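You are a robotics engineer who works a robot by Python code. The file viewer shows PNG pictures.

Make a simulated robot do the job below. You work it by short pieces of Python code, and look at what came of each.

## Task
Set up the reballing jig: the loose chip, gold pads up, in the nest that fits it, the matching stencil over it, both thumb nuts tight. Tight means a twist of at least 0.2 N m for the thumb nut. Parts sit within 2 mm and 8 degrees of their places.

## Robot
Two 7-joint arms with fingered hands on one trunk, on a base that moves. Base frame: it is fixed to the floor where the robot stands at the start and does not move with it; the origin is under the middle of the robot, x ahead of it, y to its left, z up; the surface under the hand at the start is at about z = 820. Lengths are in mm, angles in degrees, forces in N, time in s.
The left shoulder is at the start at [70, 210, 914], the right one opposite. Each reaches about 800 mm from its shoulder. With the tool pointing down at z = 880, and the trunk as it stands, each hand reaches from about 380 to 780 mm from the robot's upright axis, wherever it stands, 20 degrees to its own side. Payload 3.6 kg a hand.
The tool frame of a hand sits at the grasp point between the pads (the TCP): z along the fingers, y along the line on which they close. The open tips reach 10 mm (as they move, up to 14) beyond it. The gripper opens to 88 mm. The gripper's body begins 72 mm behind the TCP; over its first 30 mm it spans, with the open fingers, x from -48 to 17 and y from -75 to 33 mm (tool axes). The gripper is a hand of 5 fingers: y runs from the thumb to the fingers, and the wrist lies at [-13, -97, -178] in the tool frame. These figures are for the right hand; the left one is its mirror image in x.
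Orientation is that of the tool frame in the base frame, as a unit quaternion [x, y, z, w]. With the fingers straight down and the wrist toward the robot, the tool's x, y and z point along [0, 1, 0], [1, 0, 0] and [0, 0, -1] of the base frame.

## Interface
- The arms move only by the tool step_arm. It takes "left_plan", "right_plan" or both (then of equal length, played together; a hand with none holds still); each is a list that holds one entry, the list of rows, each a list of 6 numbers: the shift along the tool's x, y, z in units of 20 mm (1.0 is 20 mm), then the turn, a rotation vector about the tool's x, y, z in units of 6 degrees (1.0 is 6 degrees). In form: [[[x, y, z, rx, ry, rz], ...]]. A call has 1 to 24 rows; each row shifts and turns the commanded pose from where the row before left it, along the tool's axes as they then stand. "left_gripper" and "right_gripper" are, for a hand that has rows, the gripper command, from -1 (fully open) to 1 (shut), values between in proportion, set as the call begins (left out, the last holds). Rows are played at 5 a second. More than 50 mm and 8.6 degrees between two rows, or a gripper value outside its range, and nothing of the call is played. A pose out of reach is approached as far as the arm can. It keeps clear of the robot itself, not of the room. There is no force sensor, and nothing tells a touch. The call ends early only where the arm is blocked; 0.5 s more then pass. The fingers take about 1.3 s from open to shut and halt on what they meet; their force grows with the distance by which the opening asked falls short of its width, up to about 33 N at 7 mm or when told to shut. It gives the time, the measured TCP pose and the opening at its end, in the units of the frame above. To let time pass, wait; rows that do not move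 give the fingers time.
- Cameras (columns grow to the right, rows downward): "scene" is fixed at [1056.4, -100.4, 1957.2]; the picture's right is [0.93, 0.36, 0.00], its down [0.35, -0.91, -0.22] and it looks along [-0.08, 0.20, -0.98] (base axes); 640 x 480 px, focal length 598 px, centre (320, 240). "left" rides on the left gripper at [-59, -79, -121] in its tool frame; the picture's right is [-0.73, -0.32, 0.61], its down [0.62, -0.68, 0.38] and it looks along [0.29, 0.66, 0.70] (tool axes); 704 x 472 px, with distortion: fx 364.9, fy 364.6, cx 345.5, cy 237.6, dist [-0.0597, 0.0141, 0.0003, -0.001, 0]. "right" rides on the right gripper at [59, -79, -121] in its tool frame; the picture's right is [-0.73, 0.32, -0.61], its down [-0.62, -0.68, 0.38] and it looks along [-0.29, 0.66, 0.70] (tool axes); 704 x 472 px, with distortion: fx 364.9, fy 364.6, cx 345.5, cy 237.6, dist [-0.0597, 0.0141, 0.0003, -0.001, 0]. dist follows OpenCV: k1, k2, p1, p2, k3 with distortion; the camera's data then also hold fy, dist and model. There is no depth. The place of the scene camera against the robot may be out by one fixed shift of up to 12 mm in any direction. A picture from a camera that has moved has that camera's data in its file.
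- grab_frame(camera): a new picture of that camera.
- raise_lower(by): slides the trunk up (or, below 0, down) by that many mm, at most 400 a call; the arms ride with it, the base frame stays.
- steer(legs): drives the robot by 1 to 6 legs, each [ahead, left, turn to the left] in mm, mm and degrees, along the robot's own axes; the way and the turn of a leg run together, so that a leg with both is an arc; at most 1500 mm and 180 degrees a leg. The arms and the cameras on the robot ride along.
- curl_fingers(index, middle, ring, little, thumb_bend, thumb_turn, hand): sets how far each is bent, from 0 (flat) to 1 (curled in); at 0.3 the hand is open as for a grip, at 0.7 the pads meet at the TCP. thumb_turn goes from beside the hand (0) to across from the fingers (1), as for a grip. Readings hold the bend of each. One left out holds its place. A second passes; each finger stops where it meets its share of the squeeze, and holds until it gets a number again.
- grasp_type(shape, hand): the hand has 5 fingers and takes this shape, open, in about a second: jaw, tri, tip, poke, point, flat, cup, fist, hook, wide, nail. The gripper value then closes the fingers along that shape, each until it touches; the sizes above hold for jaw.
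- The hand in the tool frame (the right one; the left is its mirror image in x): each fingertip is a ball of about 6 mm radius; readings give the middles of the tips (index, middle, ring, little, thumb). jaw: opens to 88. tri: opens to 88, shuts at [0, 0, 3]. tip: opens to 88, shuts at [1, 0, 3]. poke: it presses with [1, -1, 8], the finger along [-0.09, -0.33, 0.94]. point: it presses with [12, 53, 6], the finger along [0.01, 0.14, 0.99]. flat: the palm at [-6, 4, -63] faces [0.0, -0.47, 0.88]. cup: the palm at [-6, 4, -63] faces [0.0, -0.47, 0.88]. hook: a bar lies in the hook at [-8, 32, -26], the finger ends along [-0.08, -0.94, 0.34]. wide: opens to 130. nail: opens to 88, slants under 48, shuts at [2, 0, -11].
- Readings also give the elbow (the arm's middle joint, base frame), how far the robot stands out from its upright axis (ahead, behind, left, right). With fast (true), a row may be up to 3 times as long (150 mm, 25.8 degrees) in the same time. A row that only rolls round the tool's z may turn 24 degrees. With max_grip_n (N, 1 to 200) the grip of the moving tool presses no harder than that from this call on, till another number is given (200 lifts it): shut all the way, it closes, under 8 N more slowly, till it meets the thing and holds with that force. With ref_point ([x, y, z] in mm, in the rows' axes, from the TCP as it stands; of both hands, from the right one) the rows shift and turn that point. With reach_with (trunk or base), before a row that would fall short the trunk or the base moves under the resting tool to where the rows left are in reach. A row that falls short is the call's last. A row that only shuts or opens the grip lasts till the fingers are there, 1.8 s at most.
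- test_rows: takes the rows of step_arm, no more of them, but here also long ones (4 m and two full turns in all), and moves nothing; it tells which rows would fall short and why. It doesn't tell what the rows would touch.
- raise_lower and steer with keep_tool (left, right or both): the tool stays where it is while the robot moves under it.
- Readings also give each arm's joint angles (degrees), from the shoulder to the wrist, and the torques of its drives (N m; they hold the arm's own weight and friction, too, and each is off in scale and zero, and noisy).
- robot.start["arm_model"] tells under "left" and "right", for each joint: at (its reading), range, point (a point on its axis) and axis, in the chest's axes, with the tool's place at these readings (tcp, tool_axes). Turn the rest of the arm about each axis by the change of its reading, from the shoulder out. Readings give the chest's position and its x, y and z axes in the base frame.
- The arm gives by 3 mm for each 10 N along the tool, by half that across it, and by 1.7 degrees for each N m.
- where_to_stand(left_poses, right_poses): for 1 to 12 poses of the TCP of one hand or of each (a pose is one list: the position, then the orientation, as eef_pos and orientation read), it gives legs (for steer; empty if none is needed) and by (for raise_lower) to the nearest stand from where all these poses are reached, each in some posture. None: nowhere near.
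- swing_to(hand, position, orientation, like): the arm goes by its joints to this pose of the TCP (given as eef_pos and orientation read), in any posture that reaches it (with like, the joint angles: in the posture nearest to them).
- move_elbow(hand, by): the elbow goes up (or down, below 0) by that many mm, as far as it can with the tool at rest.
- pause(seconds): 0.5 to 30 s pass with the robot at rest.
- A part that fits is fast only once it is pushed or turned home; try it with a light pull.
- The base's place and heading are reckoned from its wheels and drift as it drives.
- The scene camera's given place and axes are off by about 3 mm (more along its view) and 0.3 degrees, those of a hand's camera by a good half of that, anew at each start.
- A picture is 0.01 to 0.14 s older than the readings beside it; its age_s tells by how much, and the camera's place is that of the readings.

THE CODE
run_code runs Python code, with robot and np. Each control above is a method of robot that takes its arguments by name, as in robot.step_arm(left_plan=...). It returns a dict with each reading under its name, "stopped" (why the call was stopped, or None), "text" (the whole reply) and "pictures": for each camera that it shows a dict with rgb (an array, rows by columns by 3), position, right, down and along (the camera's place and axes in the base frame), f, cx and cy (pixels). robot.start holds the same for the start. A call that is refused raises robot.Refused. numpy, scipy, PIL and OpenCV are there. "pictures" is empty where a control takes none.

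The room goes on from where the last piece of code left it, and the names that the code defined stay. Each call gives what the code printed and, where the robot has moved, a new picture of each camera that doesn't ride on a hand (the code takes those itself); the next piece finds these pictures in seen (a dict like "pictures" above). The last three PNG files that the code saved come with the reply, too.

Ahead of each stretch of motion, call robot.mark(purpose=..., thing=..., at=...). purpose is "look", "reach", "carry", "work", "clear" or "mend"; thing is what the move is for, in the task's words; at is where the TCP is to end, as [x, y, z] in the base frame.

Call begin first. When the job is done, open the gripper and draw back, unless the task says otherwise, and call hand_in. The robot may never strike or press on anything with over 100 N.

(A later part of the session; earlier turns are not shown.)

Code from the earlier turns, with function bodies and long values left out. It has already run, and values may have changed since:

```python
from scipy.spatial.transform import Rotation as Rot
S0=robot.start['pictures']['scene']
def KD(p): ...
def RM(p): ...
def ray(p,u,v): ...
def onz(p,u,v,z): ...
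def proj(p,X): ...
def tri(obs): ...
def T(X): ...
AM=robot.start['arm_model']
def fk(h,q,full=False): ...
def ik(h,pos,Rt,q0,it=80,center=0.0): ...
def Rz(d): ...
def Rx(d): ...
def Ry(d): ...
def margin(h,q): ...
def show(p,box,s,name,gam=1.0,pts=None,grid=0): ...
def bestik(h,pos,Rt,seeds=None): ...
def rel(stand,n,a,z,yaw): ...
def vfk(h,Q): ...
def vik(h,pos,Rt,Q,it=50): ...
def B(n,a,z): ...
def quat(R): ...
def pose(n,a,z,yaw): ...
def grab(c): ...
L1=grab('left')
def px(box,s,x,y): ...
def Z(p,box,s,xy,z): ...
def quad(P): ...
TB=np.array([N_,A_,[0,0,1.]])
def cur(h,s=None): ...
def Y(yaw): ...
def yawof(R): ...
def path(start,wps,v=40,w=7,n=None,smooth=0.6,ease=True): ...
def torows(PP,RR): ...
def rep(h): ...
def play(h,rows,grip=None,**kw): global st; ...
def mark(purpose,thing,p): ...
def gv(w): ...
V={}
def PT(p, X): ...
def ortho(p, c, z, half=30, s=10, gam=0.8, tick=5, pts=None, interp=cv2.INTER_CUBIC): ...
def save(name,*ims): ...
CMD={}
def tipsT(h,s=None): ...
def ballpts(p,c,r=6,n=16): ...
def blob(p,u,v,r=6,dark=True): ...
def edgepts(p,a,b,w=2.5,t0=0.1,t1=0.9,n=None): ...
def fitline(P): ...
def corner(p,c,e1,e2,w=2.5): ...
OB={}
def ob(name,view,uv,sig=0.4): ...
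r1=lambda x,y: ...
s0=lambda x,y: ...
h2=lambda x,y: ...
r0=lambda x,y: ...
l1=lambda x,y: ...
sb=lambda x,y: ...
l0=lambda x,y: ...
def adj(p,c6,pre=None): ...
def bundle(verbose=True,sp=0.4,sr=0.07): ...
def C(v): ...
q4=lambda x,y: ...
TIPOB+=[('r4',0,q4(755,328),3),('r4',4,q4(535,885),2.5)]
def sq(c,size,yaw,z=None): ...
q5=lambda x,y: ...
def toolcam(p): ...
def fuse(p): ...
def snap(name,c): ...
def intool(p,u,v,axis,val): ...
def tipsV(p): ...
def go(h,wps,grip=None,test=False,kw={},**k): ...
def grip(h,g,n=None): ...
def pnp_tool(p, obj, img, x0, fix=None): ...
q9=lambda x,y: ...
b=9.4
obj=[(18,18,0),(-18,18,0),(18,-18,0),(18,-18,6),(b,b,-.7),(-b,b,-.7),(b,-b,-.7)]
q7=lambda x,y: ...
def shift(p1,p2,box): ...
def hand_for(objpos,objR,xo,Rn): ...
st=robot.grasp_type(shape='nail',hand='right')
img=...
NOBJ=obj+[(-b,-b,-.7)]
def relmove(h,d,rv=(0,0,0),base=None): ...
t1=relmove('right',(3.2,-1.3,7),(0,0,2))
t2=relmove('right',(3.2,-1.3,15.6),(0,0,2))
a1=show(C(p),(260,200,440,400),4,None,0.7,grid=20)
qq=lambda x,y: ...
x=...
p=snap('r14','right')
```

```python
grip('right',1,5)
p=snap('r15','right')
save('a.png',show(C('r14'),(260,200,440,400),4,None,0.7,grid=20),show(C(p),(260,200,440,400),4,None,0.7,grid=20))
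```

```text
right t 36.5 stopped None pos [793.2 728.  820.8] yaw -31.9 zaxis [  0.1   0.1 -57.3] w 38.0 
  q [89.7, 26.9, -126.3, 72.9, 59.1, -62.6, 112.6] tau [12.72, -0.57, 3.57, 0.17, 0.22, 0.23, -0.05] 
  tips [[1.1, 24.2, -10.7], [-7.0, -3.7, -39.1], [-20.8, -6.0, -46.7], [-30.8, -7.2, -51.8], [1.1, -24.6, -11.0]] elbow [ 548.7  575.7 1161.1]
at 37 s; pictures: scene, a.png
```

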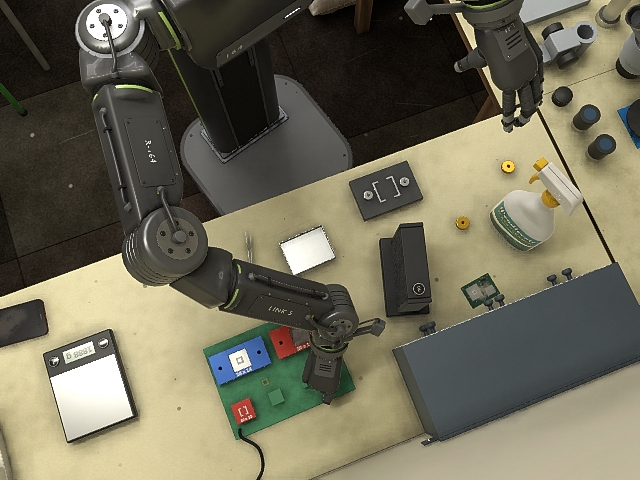

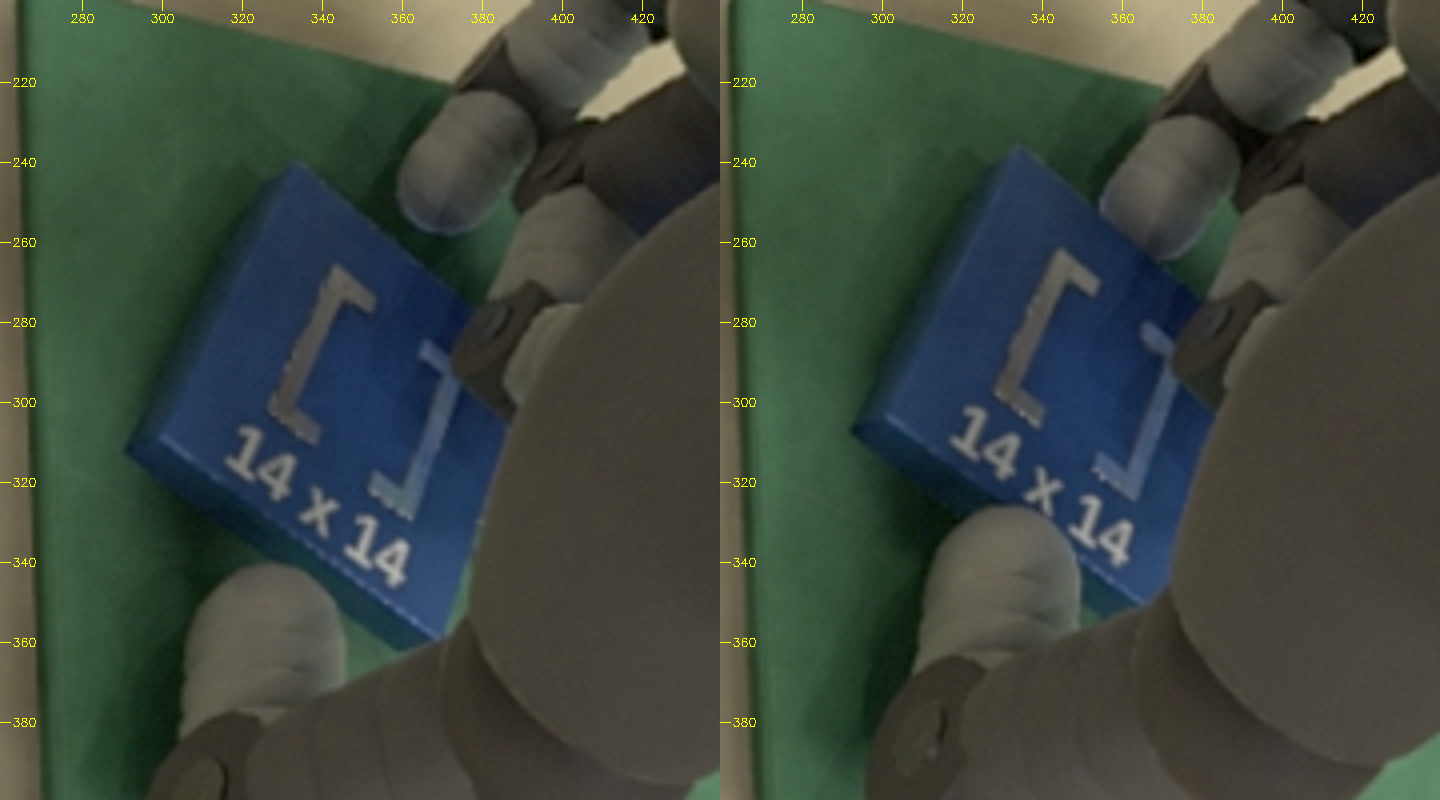

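```python
mark('carry','the 14 x 14 nest',(506,961,850))
c,R=CMD['right']
go('right',[(c+[0,0,32],R)],v=8)
p=snap('r16','right')
save('a.png',show(C('r15'),(260,200,440,400),4,None,0.7,grid=20),show(C(p),(260,200,440,400),4,None,0.7,grid=20))
print(shift(V['r15'],p,(325,258,370,320)))
```

```text
right t 38.2 stopped None pos [794.  727.5 850.3] yaw -32.0 zaxis [ -0.2  -0.  -57.3] w 31.3 
  q [93.0, 28.9, -124.9, 76.5, 60.3, -65.5, 110.9] tau [16.12, -0.19, 4.38, -1.51, -0.43, -0.14, -0.02] 
  tips [[0.6, 21.4, -9.7], [-7.3, -1.9, -47.5], [-21.2, -5.0, -53.4], [-30.8, -6.0, -58.5], [0.4, -22.8, -12.5]] elbow [ 546.8  569.5 1178. ]
  cmd [793.5 727.4 850.9] err [ 0.5  0.  -0.6]
([-1.0499999523162842, 0.8600000143051147], 0.946)
at 38 s; pictures: scene, a.png
```

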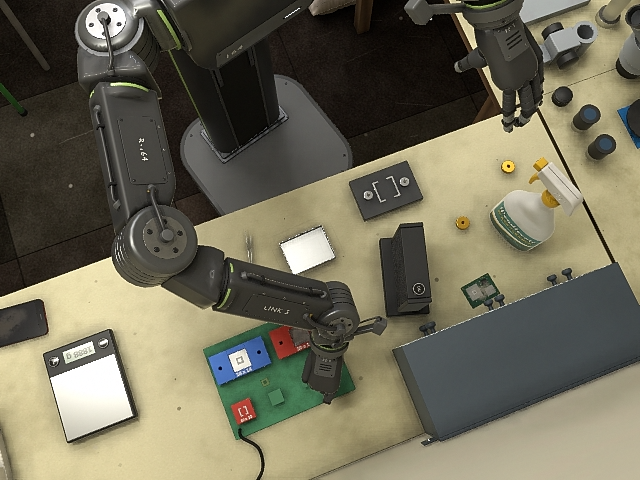

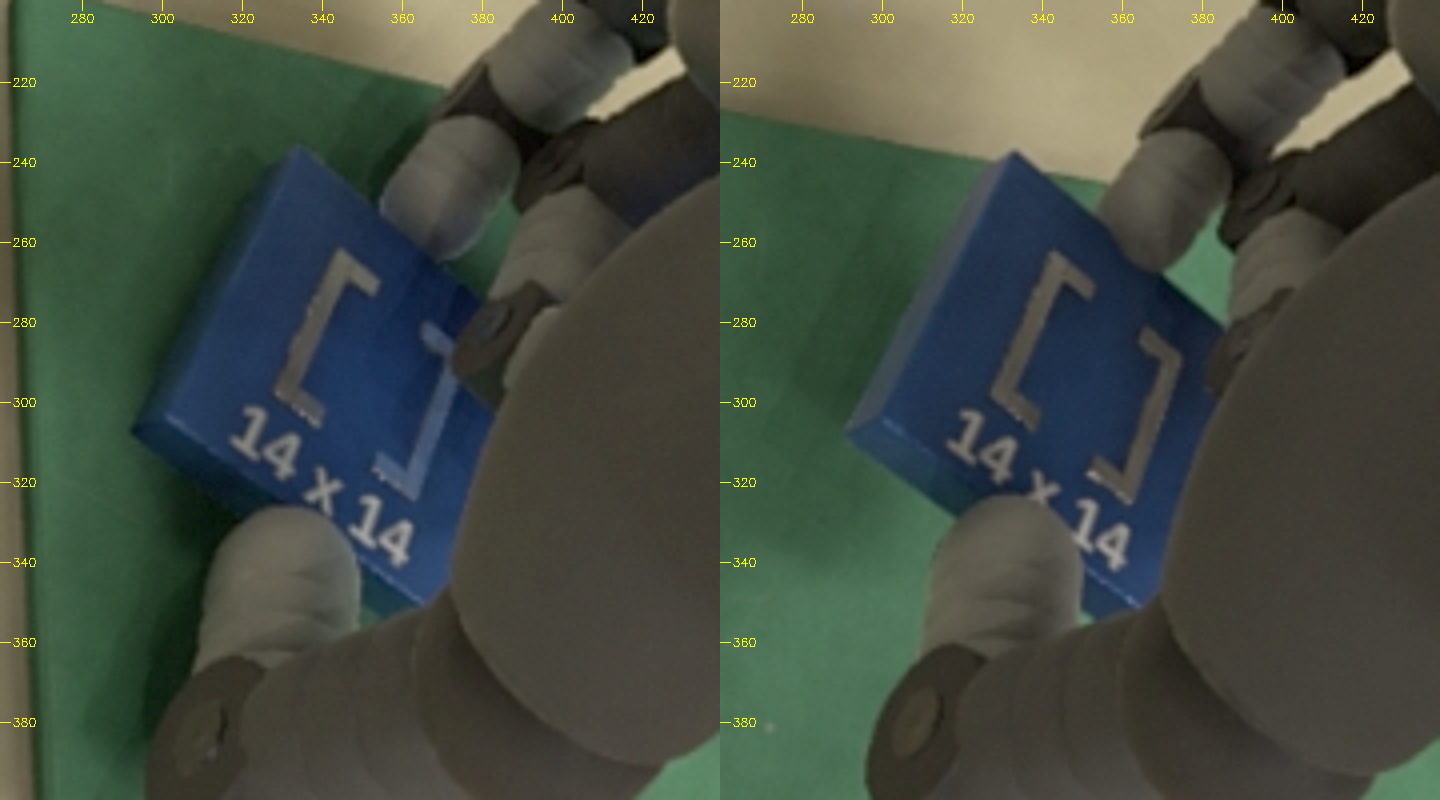

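```python
go('right',[((770,728,885),Y(-28),25),((640,760,895),Y(-15)),((520,850,900),Y(-3)),((500,945,895),Y(0))],v=35,smooth=0.8)
p=snap('r17','right'); show(C(p),(0,0,704,472),2,'a.png',0.7,grid=50)
print(shift(V['r16'],p,(325,258,370,320)))
pl=snap('l17','left')
```

```text
right t 42.4 stopped None pos [499.9 946.2 895.6] yaw 0.0 zaxis [  0.3   0.  -57.3] w 31.2 
  q [105.3, -2.1, -123.0, 115.7, 61.6, -80.1, 140.3] tau [11.43, 1.97, 4.09, -0.17, -0.4, -0.3, -0.02] 
  tips [[0.6, 21.4, -9.7], [-7.3, -1.9, -47.5], [-21.7, -4.5, -53.8], [-30.8, -6.0, -58.5], [0.4, -22.8, -12.5]] elbow [ 521.7  730.4 1248.2]
  cmd [500. 945. 895.] err [-0.1  1.2  0.6]
([-0.5699999928474426, -0.10999999940395355], 0.938)
at 42 s; pictures: scene, a.png
```

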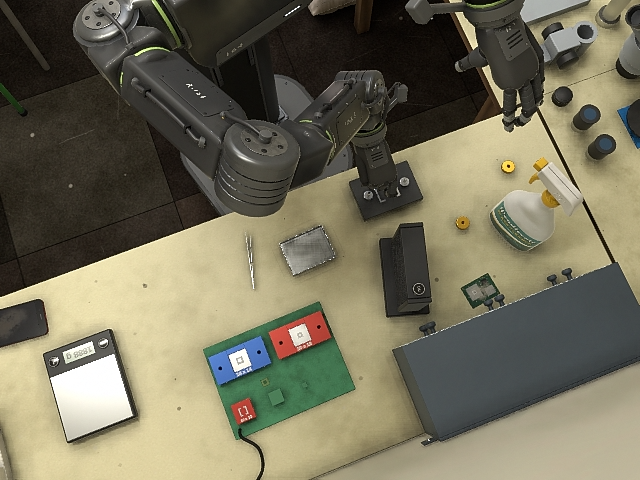

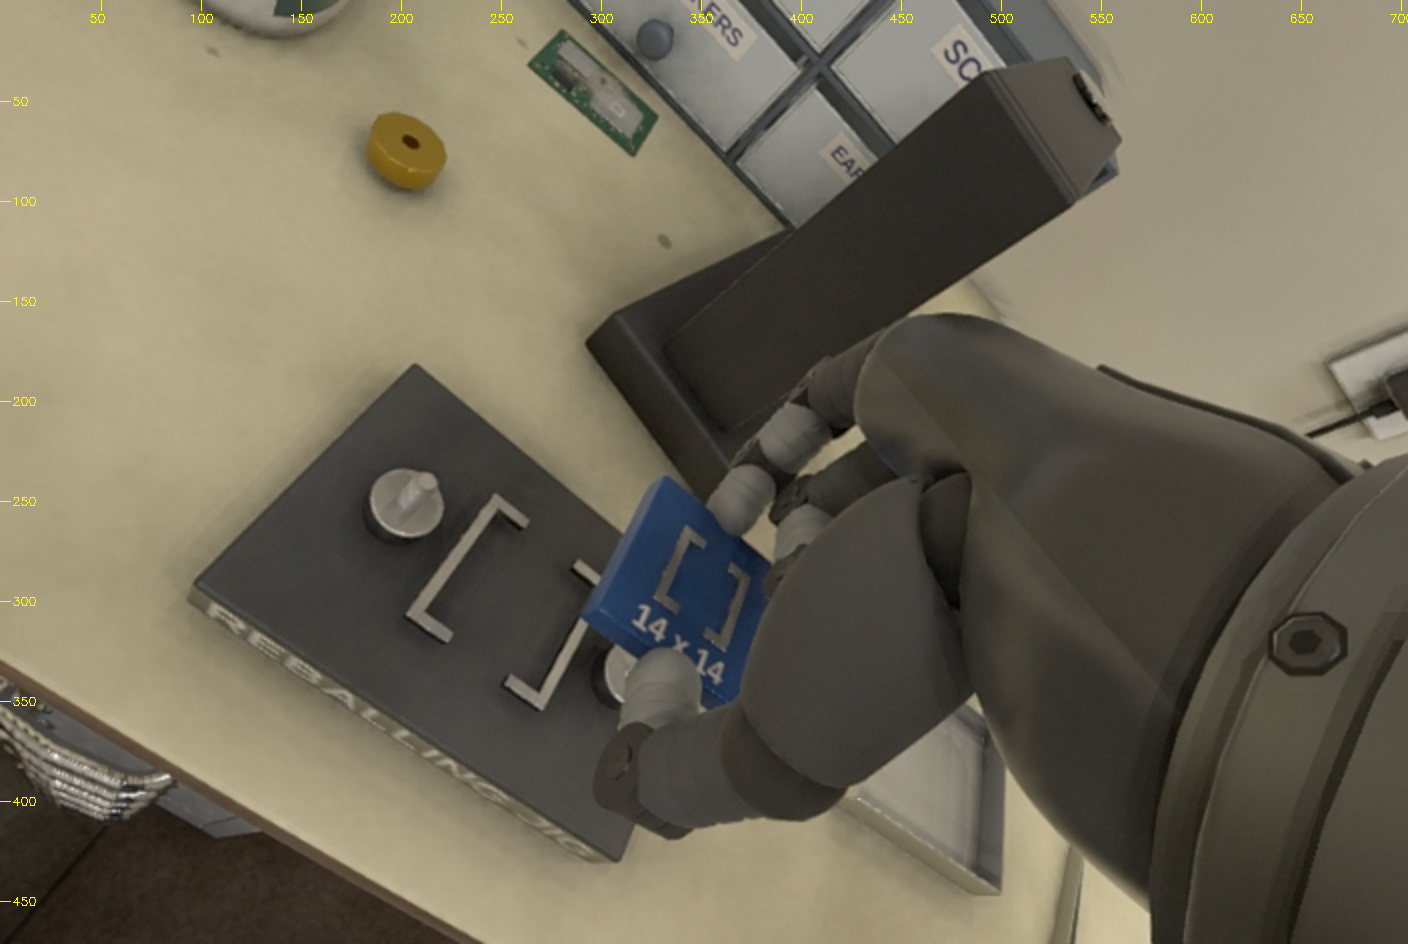

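```python
p=V['r17']
show(C(p),(170,220,330,370),8,'a.png',0.7,grid=10)
show(C(p),(280,228,400,360),9,'b.png',0.7,grid=10)
show(C(p),(170,45,235,105),12,'c.png',0.7,grid=10)
```

```text
at 42 s; pictures: a.png, b.png, c.png
```

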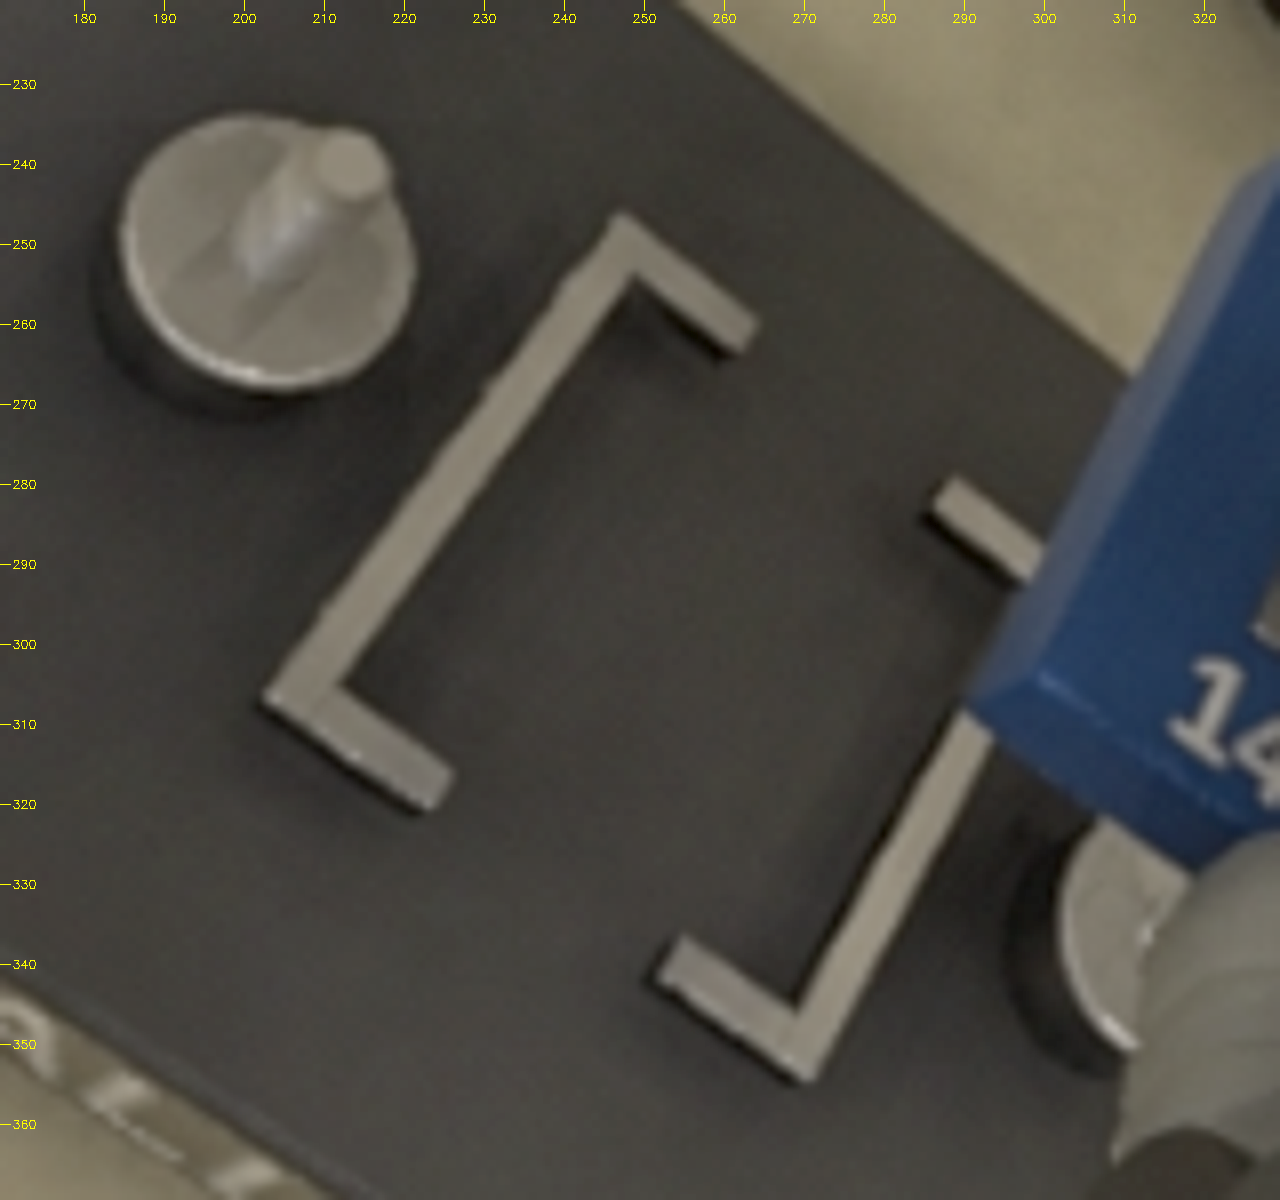

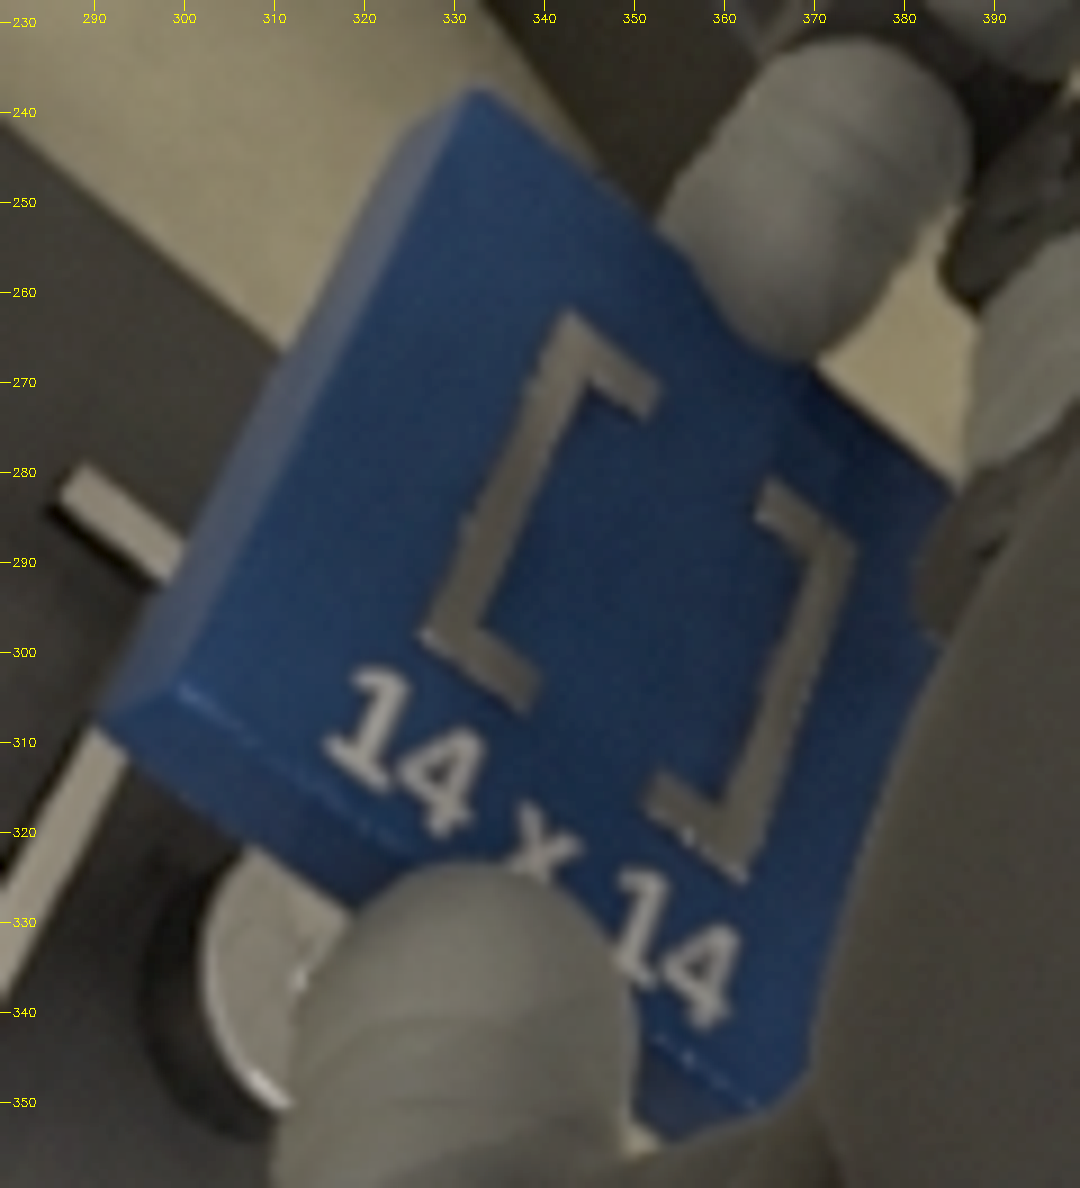

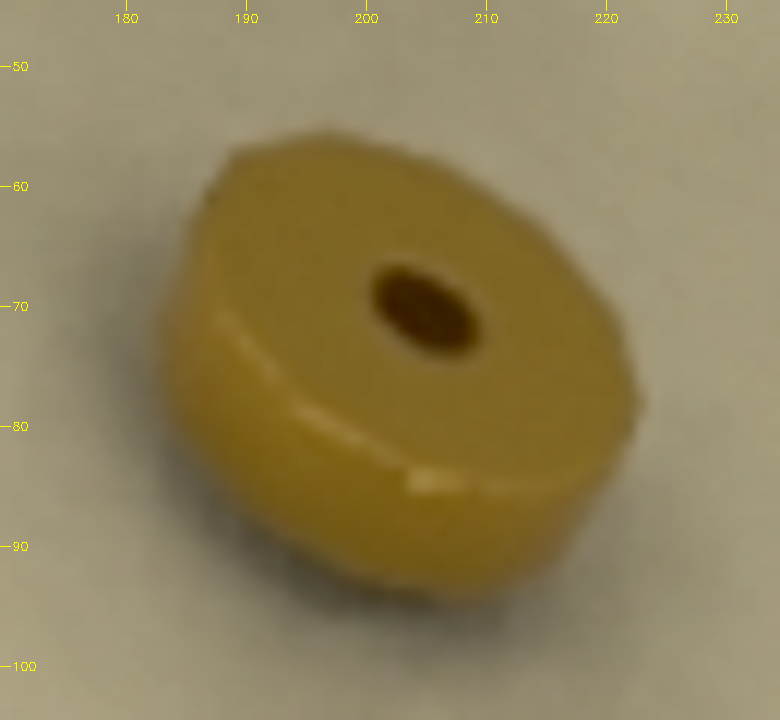

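```python
p=V['r17']; qa=lambda x,y:px((170,220),8,x,y); qb=lambda x,y:px((280,228),9,x,y)
ob('jFL','r17',corner(p,h2(415,363),h2(600,520),h2(230,548)))
ob('jNL','r17',h2(193,583),0.6)
ob('jNR','r17',h2(620,860),0.7); ob('jNR','S0',sb(96,212),0.5)
ob('nut1','r17',blob(p,*px((170,45),12,426,311),r=8))
ob('spot2','r17',blob(p,*h2(212,51),r=6),0.6)
ob('spot3','r17',blob(p,*h2(664,241),r=7),0.5);ob('spot3','L1',blob(L1,540,266.5,r=4),0.5);ob('spot3','S0',blob(S0,*sb(534,698),r=3),0.5)
ob('bFLo','r17',qa(621,208));ob('bNLo','r17',qa(262,693));ob('bNRo','r17',qa(812,1083))
ob('bFLo','L1',l1(984,394));ob('bNLo','L1',l1(1070,593));ob('bNRo','L1',l1(1290,555))
ob('stL','r17',qa(352,165),.4);ob('stL','L1',l1(941,503),.7)
ob('colL','r17',qa(268,252),.4);ob('colL','L1',l1(949,505),.5);ob('colL','S0',sb(191+181,207),.5)
V['r13']['cam']='right'
def tipsT(h,s): # used by bundle: fingertips through the fused pose
    for p_ in V.values():
        if p_.get('st') is s and p_['cam']==h and 'tcp' in p_: return tipsV(p_)
TIPOB[:]=[('r3',0,(355.8,248.3),2),('r3',4,(297.5,380),2.5),('r4',0,q4(755,328),2),('r4',4,q4(535,885),2.5),('r5',0,q5(668,288),2),('r5',4,q5(438,820),2.5),('r12',0,px((220,190),5,756,275),2),('r12',4,px((220,190),5,527,855),2.5)]
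for v in ('r3','r4','r5','r12'): V[v]['st']=dict(V[v]['st'])
XX,CS=bundle()
pc=C(p)
for z in (836,838,840):
    P=Z(pc,(170,220),8,[(621,208),(262,693),(812,1083),(636,271),(339,679),(800,1008),(739,356),(931,505)],z)
    print(z,'outer c',(P[0]+P[2])/2,np.linalg.norm(P[0]-P[1]),np.linalg.norm(P[2]-P[1]),'inner c',(P[3]+P[5])/2,np.linalg.norm(P[3]-P[4]),np.linalg.norm(P[5]-P[4]),'gap',np.linalg.norm(P[6]-P[7]),'yaw',np.degrees(np.arctan2(*(P[0]-P[1])[1::-1])),np.degrees(np.arctan2(*(P[1]-P[2])[1::-1]))-90)
x=pnp_tool(p,[(18,18,0),(18,-18,0),(18,-18,6),(18,18,6),(b,b,-.7),(b,-b,-.7),(-b,-b,-.7),(-b,b,-.7)],[qb(478,85),qb(172,683),qb(92,719),qb(405,133),qb(568,308),qb(419,633),qb(748,885),qb(859,545)],[0,0,-10,0,0,0])
```

```text
cost 43.903108050892726
right [-1.2, 1.23, -3.26, -0.19, 0.03, -0.01] sd [0.44, 0.45, 1.05, 0.1, 0.09, 0.1]
left [-0.81, 0.91, -2.32, 0.04, 0.12, -0.01] sd [1.36, 1.44, 1.3, 0.13, 0.13, 0.11]
scene [0.79, -0.27, -1.65, -0.0, 0.01, 0.84] sd [4.42, 4.71, 2.04, 0.23, 0.22, 0.11]
stand [-2.09, 5.05, -0.14, -0.01, -0.0, -0.36] sd [1.95, 3.57, 0.93, 0.1, 0.08, 0.2]
bh1 [706.9 621.5 839.1]; bh2 [707.6 545.5 839.2]; rh1 [706.1 665.1 839.1]; rh2 [705.6 741.  839.2]; spot [821.5 778.  819.8]; mFL [835.6 762.9 825. ]; mNR [661.6 524.5 825.1]; mNL [659.4 760.3 825.6]; mFR [836.4 527.  826.3]; rsFR [733.2 651.7 839.7]; bsNL [680.9 634.9 839.1]; bsNR [681.2 529.1 836.9]; bsFL [733.8 635.4 838.2]; n00 [831.6 716.9 833.3]; n01 [802.5 695.9 834.2]; n02 [781.1 724.4 833. ]; n03 [810.  745.5 833.4]; ped1 [797.6 682.1 833.8]; ped2 [789.1 680.9 832.1]; ped3 [789. 682. 827.]; nut1 [ 623.6 1074.6  835.3]; nut2 [ 553.6 1207.1  834.6]; jFL [ 550.4 1023.2  838.6]; jFR [548.3 900.5 838. ]; jNL [ 468.2 1024.7  837.1]; spot2 [ 609.2 1136.6  820.8]; n10 [792.9 697.5 832.9]; jNR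 [466.5 901.5 837.2]; spot3 [706.  984.5 820.6]; bFLo [530.2 983.6 842.1]; bNLo [486.8 984.5 843.5]; bNRo [486.2 941.5 842.6]; stL [ 508.9 1000.2  861.3]; colL [ 508.6 1000.4  847.3]; 
r2 {'mNR': [0.1, 1.1]}
r3 {'mFL': [0.1, -0.9]}
('tip', 'r3', 0) [1.1 1.2]
('tip', 'r3', 4) [ 2.  -2.5]
('tip', 'r4', 0) [-1.4 -1.6]
('tip', 'r4', 4) [2.1 0.7]
('tip', 'r5', 0) [-1.4  0.7]
('tip', 'r5', 4) [-0.1  1.6]
('tip', 'r12', 0) [0.6 0.3]
('tip', 'r12', 4) [-0.4 -0.2]
836 outer c [511.6 961.1 836. ] 44.33245221816198 44.403376315850544 inner c [511.8 961.  836. ] 37.32487508556929 37.76042047429906 gap 18.164119924900525 yaw -1.0435619850580349 -1.2118304186655706
838 outer c [510.6 961.6 838. ] 43.845973513094954 43.91611933073177 inner c [510.8 961.4 838. ] 36.91529348135139 37.346059446744654 gap 17.964797372286746 yaw -1.0435619850582512 -1.211830418665599
840 outer c [509.5 962.1 840. ] 43.35949480802792 43.42886234561322 inner c [509.7 961.9 840. ] 36.50571187713388 36.93169841919001 gap 17.76547481967297 yaw -1.043561985058172 -1.2118304186655422
pose [1.42, -0.95, -12.87, 1.65, -1.85, 0.74] sd [0.18, 0.3, 0.4, 0.36, 0.38, 0.17] rms px 0.41
at 42 s; pictures: none, as the robot has not moved
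```

```python
xo=x[:3].copy(); Rn=Rot.from_rotvec(np.radians([1.0,-1.2,0.74])).as_matrix()
off=V['r17']['tcp'][0]-CMD['right'][0]; print('off',off)
t=hand_for((509.2,962.2,851.5),Y(-1.1),xo,Rn)
mark('carry','the 14 x 14 nest',t[0])
go('right',[(t[0]-off+[0,0,18],t[1],20),(t[0]-off,t[1],9)])
p=snap('r18','right'); show(C(p),(250,205,420,380),7,'a.png',0.7,grid=10)
print(shift(V['r17'],p,(325,258,370,320)))
```

```text
off [0.1 1.  1.4]
right t 44.3 stopped None pos [510.1 958.5 838.1] yaw -0.1 zaxis [  1.1   1.  -57.3] w 31.2 
  q [93.8, -3.1, -125.3, 107.6, 51.6, -81.2, 139.5] tau [12.05, 0.99, 4.09, 0.2, -0.43, -0.38, 0.04] 
  tips [[0.6, 21.4, -9.7], [-7.3, -1.9, -47.5], [-21.7, -4.5, -53.8], [-30.8, -6.0, -58.5], [0.4, -22.8, -12.5]] elbow [ 527.1  735.  1184.6]
  cmd [510.3 960.  837.2] err [-0.1 -1.5  0.9]
([-0.009999999776482582, 0.05000000074505806], 0.988)
at 44 s; pictures: scene, a.png
```

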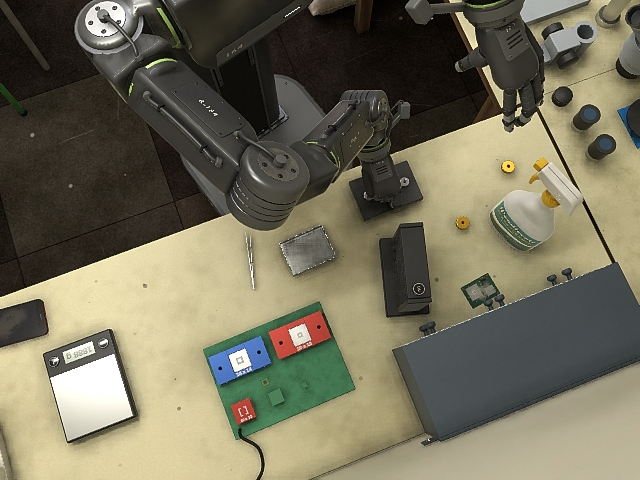

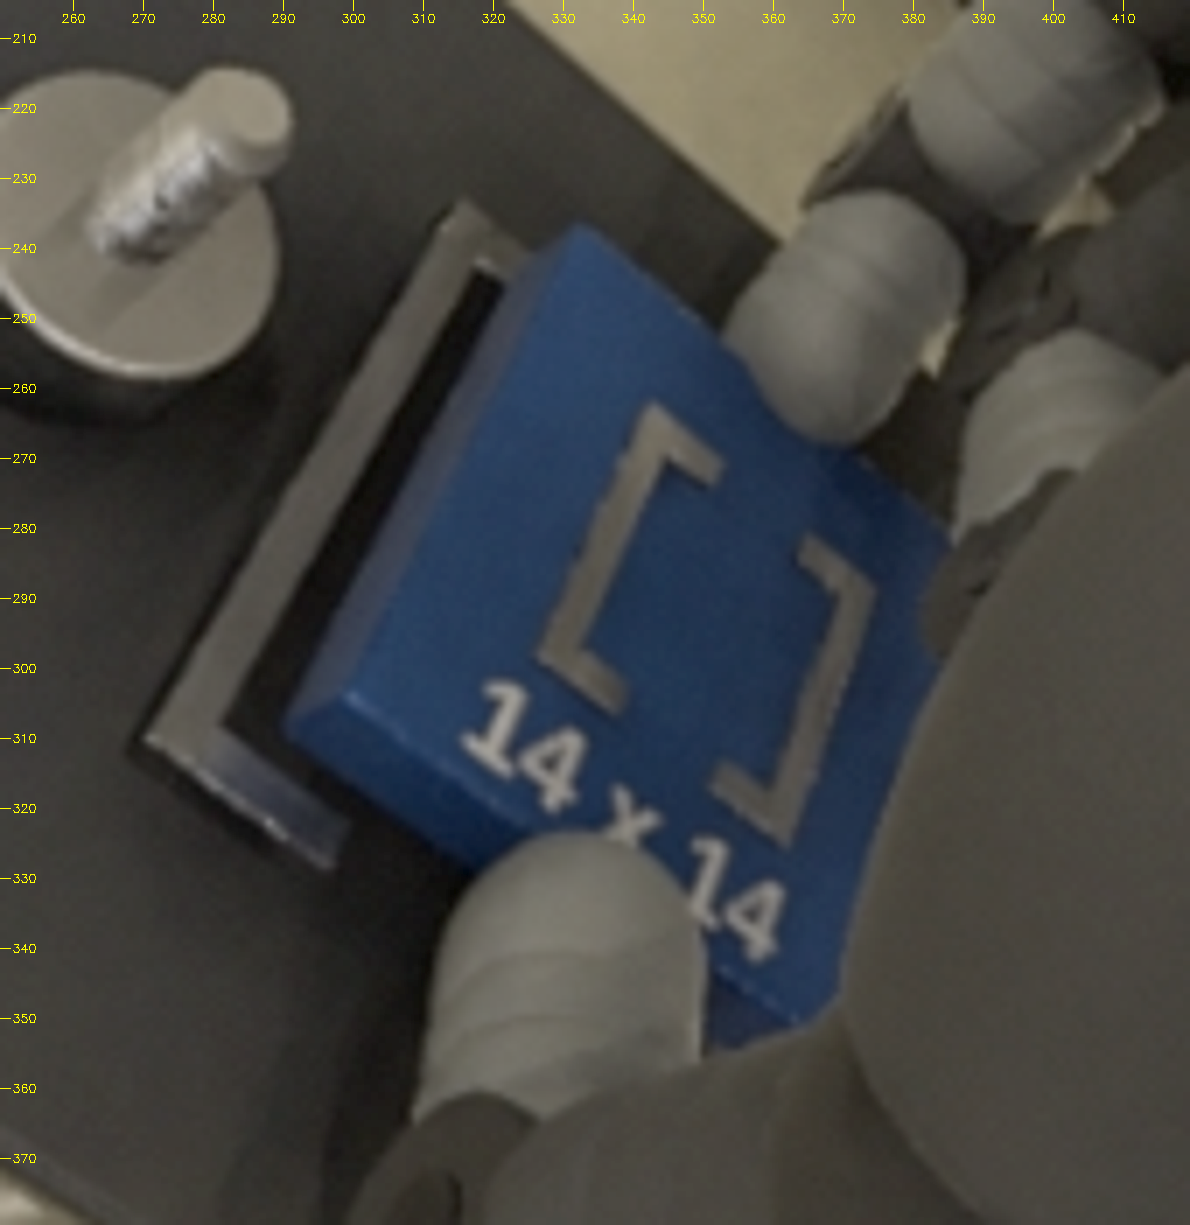

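```python
p=V['r18']; qa=lambda x,y:px((250,205),7,x,y)
ob('bFLo','r18',qa(463,197));ob('bNLo','r18',qa(141,738));ob('stL','r18',qa(238,116),.4)
ob('jFL','r18',(0,0),1e3); del OB['jFL']['r18']
show(C(p),(0,0,704,472),2,'a.png',0.7,grid=50)
pc=C(p)
for z in (-3,-2,-1,0):
    P=np.array([intool(pc,*qa(*c),2,z) for c in [(463,197),(141,738),(476,263),(222,721),(333,871)]])
    print(z,P[:,:2].tolist().__repr__()[:0],P[:,:2].round(1).tolist(),np.linalg.norm(P[0]-P[1]).round(2),np.linalg.norm(P[2]-P[3]).round(2))
print('nest bottom corners',(np.array([(18,18,6),(18,-18,6)])@Rot.from_rotvec(np.radians(x[3:])).as_matrix().T+x[:3]))
print('tcp',p['tcp'][0])
def chest(s=None):
    s=s or st; return np.array(s['chest position']),np.array(s['chest axes']).T
def tochest(pos,R,dz=0):
    c,A=chest(); return A.T@(TB.T@pos-c-[0,0,dz]),A.T@TB.T@R
def manifold(h,pos,R,q0,dz=0,steps=14,sgn=1):
    pc_,Rc=tochest(pos,R,dz); q=np.array(q0,float); out=[]; prev=None; rg=np.array(AM[h]['range'])
    for k in range(steps):
        for _ in range(12):
            pp,RR,P,Ax=fk(h,q,True); e=np.r_[pc_-pp,200*Rot.from_matrix(Rc@RR.T).as_rotvec()]
            J=np.vstack([np.cross(Ax,pp-P).T,200*Ax.T]); q+=np.clip(np.degrees(np.linalg.pinv(J)@e),-8,8)
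        nl=np.linalg.svd(J)[2][-1]
        if prev is None: nl*=sgn*np.sign(nl[2])
        elif nl@prev<0: nl=-nl
        prev=nl; c,A=chest(); out.append((q.copy(),T(c+[0,0,dz]+A@P[3]),margin(h,q))); q=q+nl*14
    return out
for dz in (0,60,-80):
    print('dz',dz)
    for sgn in (1,-1):
        for q,e,m in manifold('right',*CMD['right'],st['right_joint angles'],dz,7 if sgn>0 else 3,sgn): print(q,e,round(m,1))
```

```text
-3  [[23.8, 20.3], [24.8, -22.4], [21.0, 16.8], [21.3, -18.9], [11.8, -22.2]] 42.72 35.69
-2  [[23.5, 21.2], [24.5, -21.9], [20.6, 17.7], [21.0, -18.3], [11.4, -21.7]] 43.08 35.99
-1  [[23.2, 22.0], [24.2, -21.4], [20.3, 18.5], [20.7, -17.8], [11.0, -21.2]] 43.43 36.29
0  [[22.9, 22.9], [23.9, -20.9], [20.0, 19.3], [20.4, -17.3], [10.6, -20.7]] 43.79 36.59
nest bottom corners [[ 19.   17.1  -5.8]
 [ 19.5 -18.9  -6.8]]
tcp [509.7 958.4 838.4]
dz 0
[  93.6   -2.9 -125.4  107.1   51.6  -80.8  139.3] [ 527.4  737.3 1183.4] 0.2
[  86.9    1.4 -119.2  107.1   46.4  -87.   133.9] [ 533.3  717.2 1150.5] -6.0
[  80.1    4.7 -112.8  107.1   40.9  -92.5  128.1] [ 533.1  699.8 1116.8] -11.5
[  73.     7.2 -106.2  107.1   35.   -97.3  121.9] [ 527.4  685.5 1083.4] -16.3
[  65.9    8.8  -99.6  107.1   28.7 -101.3  115.5] [ 516.7  674.4 1051.3] -20.3
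[  58.9    9.6  -92.9  107.1   22.1 -104.4  108.6] [ 501.7  666.4 1021. ] -23.4
[  51.9    9.5  -86.3  107.1   15.2 -106.7  101.6] [483.  661.5 993. ] -25.7
[  93.6   -2.9 -125.4  107.1   51.6  -80.8  139.3] [ 527.4  737.3 1183.4] 0.2
[ 100.    -7.9 -131.2  107.1   56.3  -73.9  144.4] [ 515.1  759.6 1214.3] 7.1
[ 106.   -13.6 -136.6  107.1   60.7  -66.5  149.2] [ 496.5  783.4 1241.7] 9.4
dz 60
[  86.    -5.6 -130.9   99.5   45.9  -77.4  141.3] [ 519.6  748.6 1201.1] 3.6
[  80.    -1.  -124.4   99.5   40.5  -82.9  135.4] [ 523.4  725.9 1171.6] -1.9
[  73.6    2.9 -117.6   99.5   34.8  -87.7  129.3] [ 521.1  705.8 1141.3] -6.7
[  67.     5.8 -110.6   99.5   28.8  -91.6  122.8] [ 513.4  688.7 1111.3] -10.6
[  60.2    7.9 -103.5   99.5   22.5  -94.8  116.2] [ 500.9  674.9 1082.4] -13.8
[ 53.4   9.1 -96.3  99.5  16.  -97.2 109.3] [ 484.2  664.3 1055.1] -16.2
[ 46.5   9.4 -89.2  99.5   9.3 -98.8 102.3] [ 463.8  657.1 1029.9] -17.8
[  86.    -5.6 -130.9   99.5   45.9  -77.4  141.3] [ 519.6  748.6 1201.1] 3.6
[  91.7  -11.1 -137.1   99.5   51.   -71.3  147. ] [ 509.5  773.1 1228.6] 9.7
[  97.   -17.2 -142.9   99.5   55.6  -64.6  152.4] [ 493.   798.8 1253. ] 4.1
dz -80
[ 102.7    1.1 -117.   113.7   60.3  -84.6  134.9] [ 529.5  718.2 1155.5] -3.6
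[  95.3    4.4 -111.   113.7   55.4  -91.7  130.4] [ 538.6  703.8 1119.3] -10.7
[  87.9    6.8 -104.8  113.7   50.   -98.2  125.5] [ 541.6  692.2 1082.4] -17.2
[  80.5    8.3  -98.5  113.7   44.2 -104.   120. ] [ 539.   683.6 1045.8] -23.0
[  73.1    9.   -92.3  113.7   37.9 -109.   114. ] [ 531.4  677.9 1010.7] -28.0
[  66.     8.9  -86.2  113.7   31.  -113.2  107.5] [519.5 675.1 977.7] -32.2
[  59.1    8.1  -80.4  113.7   23.8 -116.5  100.5] [503.9 674.9 947.3] -35.5
[ 102.7    1.1 -117.   113.7   60.3  -84.6  134.9] [ 529.5  718.2 1155.5] -3.6
[ 109.8   -3.  -122.7  113.7   64.9  -77.   138.9] [ 514.3  735.3 1189.5] 4.0
[ 116.7   -7.9 -128.   113.7   69.2  -68.9  142.5] [ 492.9  754.6 1219.9] 12.1
at 44 s; pictures: a.png
```

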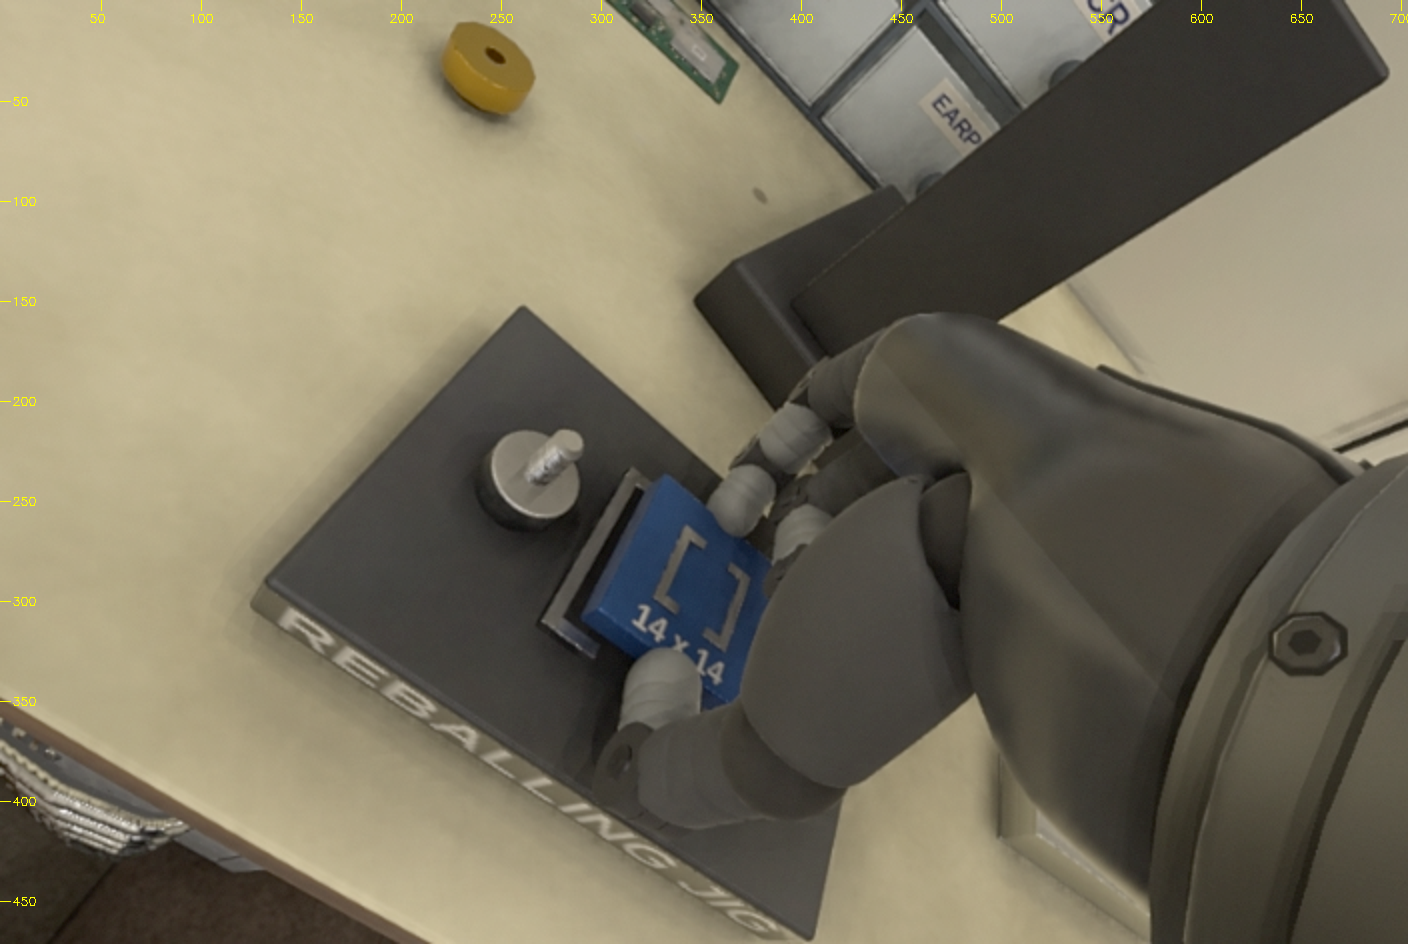

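```python
st=robot.move_elbow(hand='right',by=25); rep('right')
p=snap('r19','right'); print(p['tcp'][0]); show(C(p),(250,205,420,380),7,'a.png',0.7,grid=10)
print(shift(V['r18'],p,(325,258,370,320)),shift(V['r18'],p,(235,210,292,262)))
```

```text
right t 45.2 stopped None pos [510.1 958.5 837.9] yaw -0.1 zaxis [  1.1   1.  -57.3] w 31.2 
  q [98.6, -6.6, -129.5, 107.7, 55.2, -76.3, 143.2] tau [12.36, 0.93, 4.34, -0.55, -0.27, -0.42, -0.01] 
  tips [[0.6, 21.4, -9.7], [-7.3, -1.9, -47.5], [-21.7, -4.5, -53.8], [-30.8, -6.0, -58.5], [0.4, -22.8, -12.5]] elbow [ 519.3  751.8 1207.4]
[509.8 958.4 838.3]
([-0.07999999821186066, 0.10999999940395355], 0.991) ([0.33000001311302185, -0.44999998807907104], 0.996)
at 45 s; pictures: scene, a.png
```

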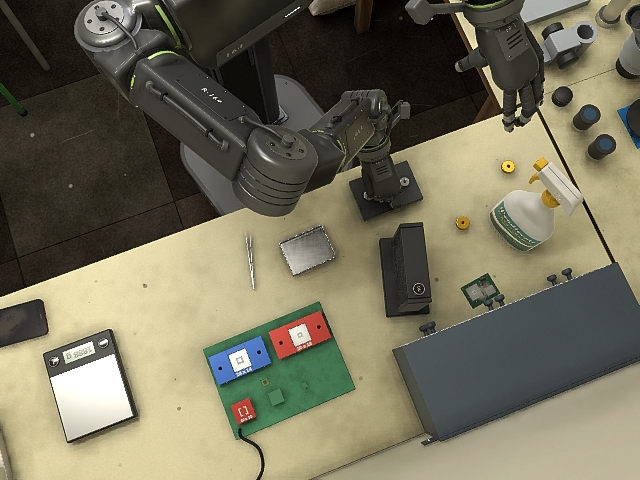

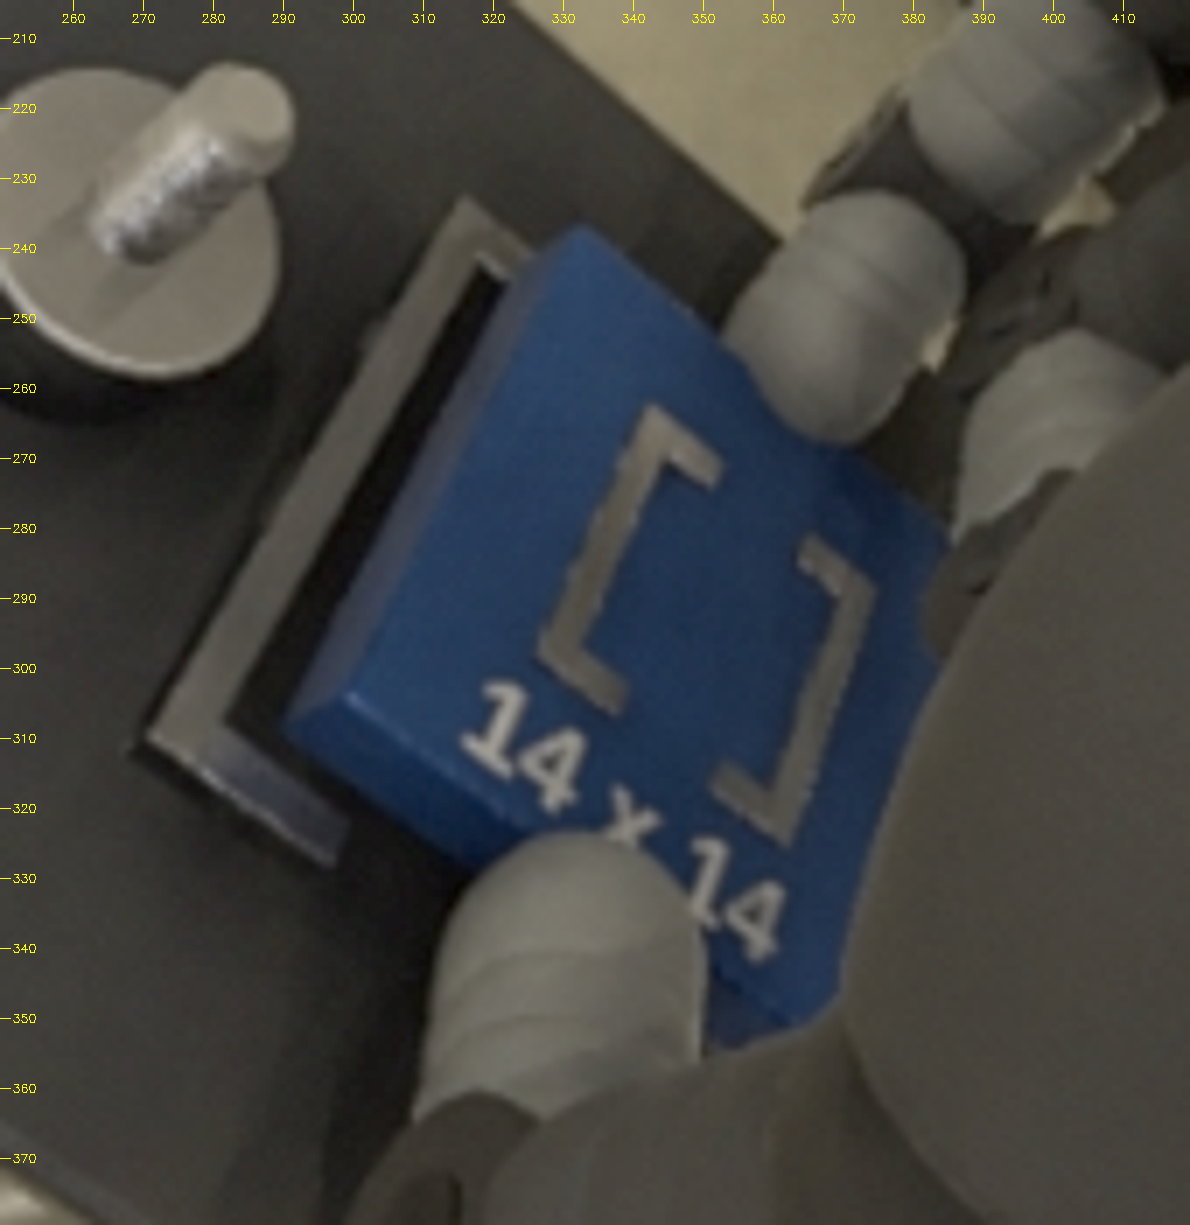

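```python
go('right',[(*relmove('right',(1.15,0.55,1.2),(0,0,.4)),2),(*relmove('right',(1.15,0.55,4.0),(0,0,.4)),2)],smooth=0.2)
p=snap('r20','right'); print(p['tcp'][0]); show(C(p),(250,205,420,380),7,'a.png',0.7,grid=10)
print(shift(V['r19'],p,(325,258,370,320)),shift(V['r19'],p,(235,210,292,262)))
```

```text
right t 46.5 stopped None pos [509.4 961.1 834. ] yaw -0.6 zaxis [  1.1   0.8 -57.3] w 31.2 
  q [93.2, -3.7, -125.6, 106.5, 51.8, -81.1, 139.6] tau [11.58, 1.04, 3.17, -0.72, -0.34, -0.55, 0.02] 
  tips [[1.0, 20.3, -11.0], [-7.3, -1.9, -47.5], [-21.7, -4.5, -53.8], [-30.8, -6.0, -58.5], [0.4, -22.8, -12.5]] elbow [ 524.8  738.2 1182.5]
  cmd [510.9 961.3 833.3] err [-1.5 -0.2  0.7]
[509.1 960.6 834.6]
([0.07000000029802322, -0.12999999523162842], 0.935) ([9.050000190734863, -0.8100000023841858], 0.988)
at 47 s; pictures: scene, a.png
```

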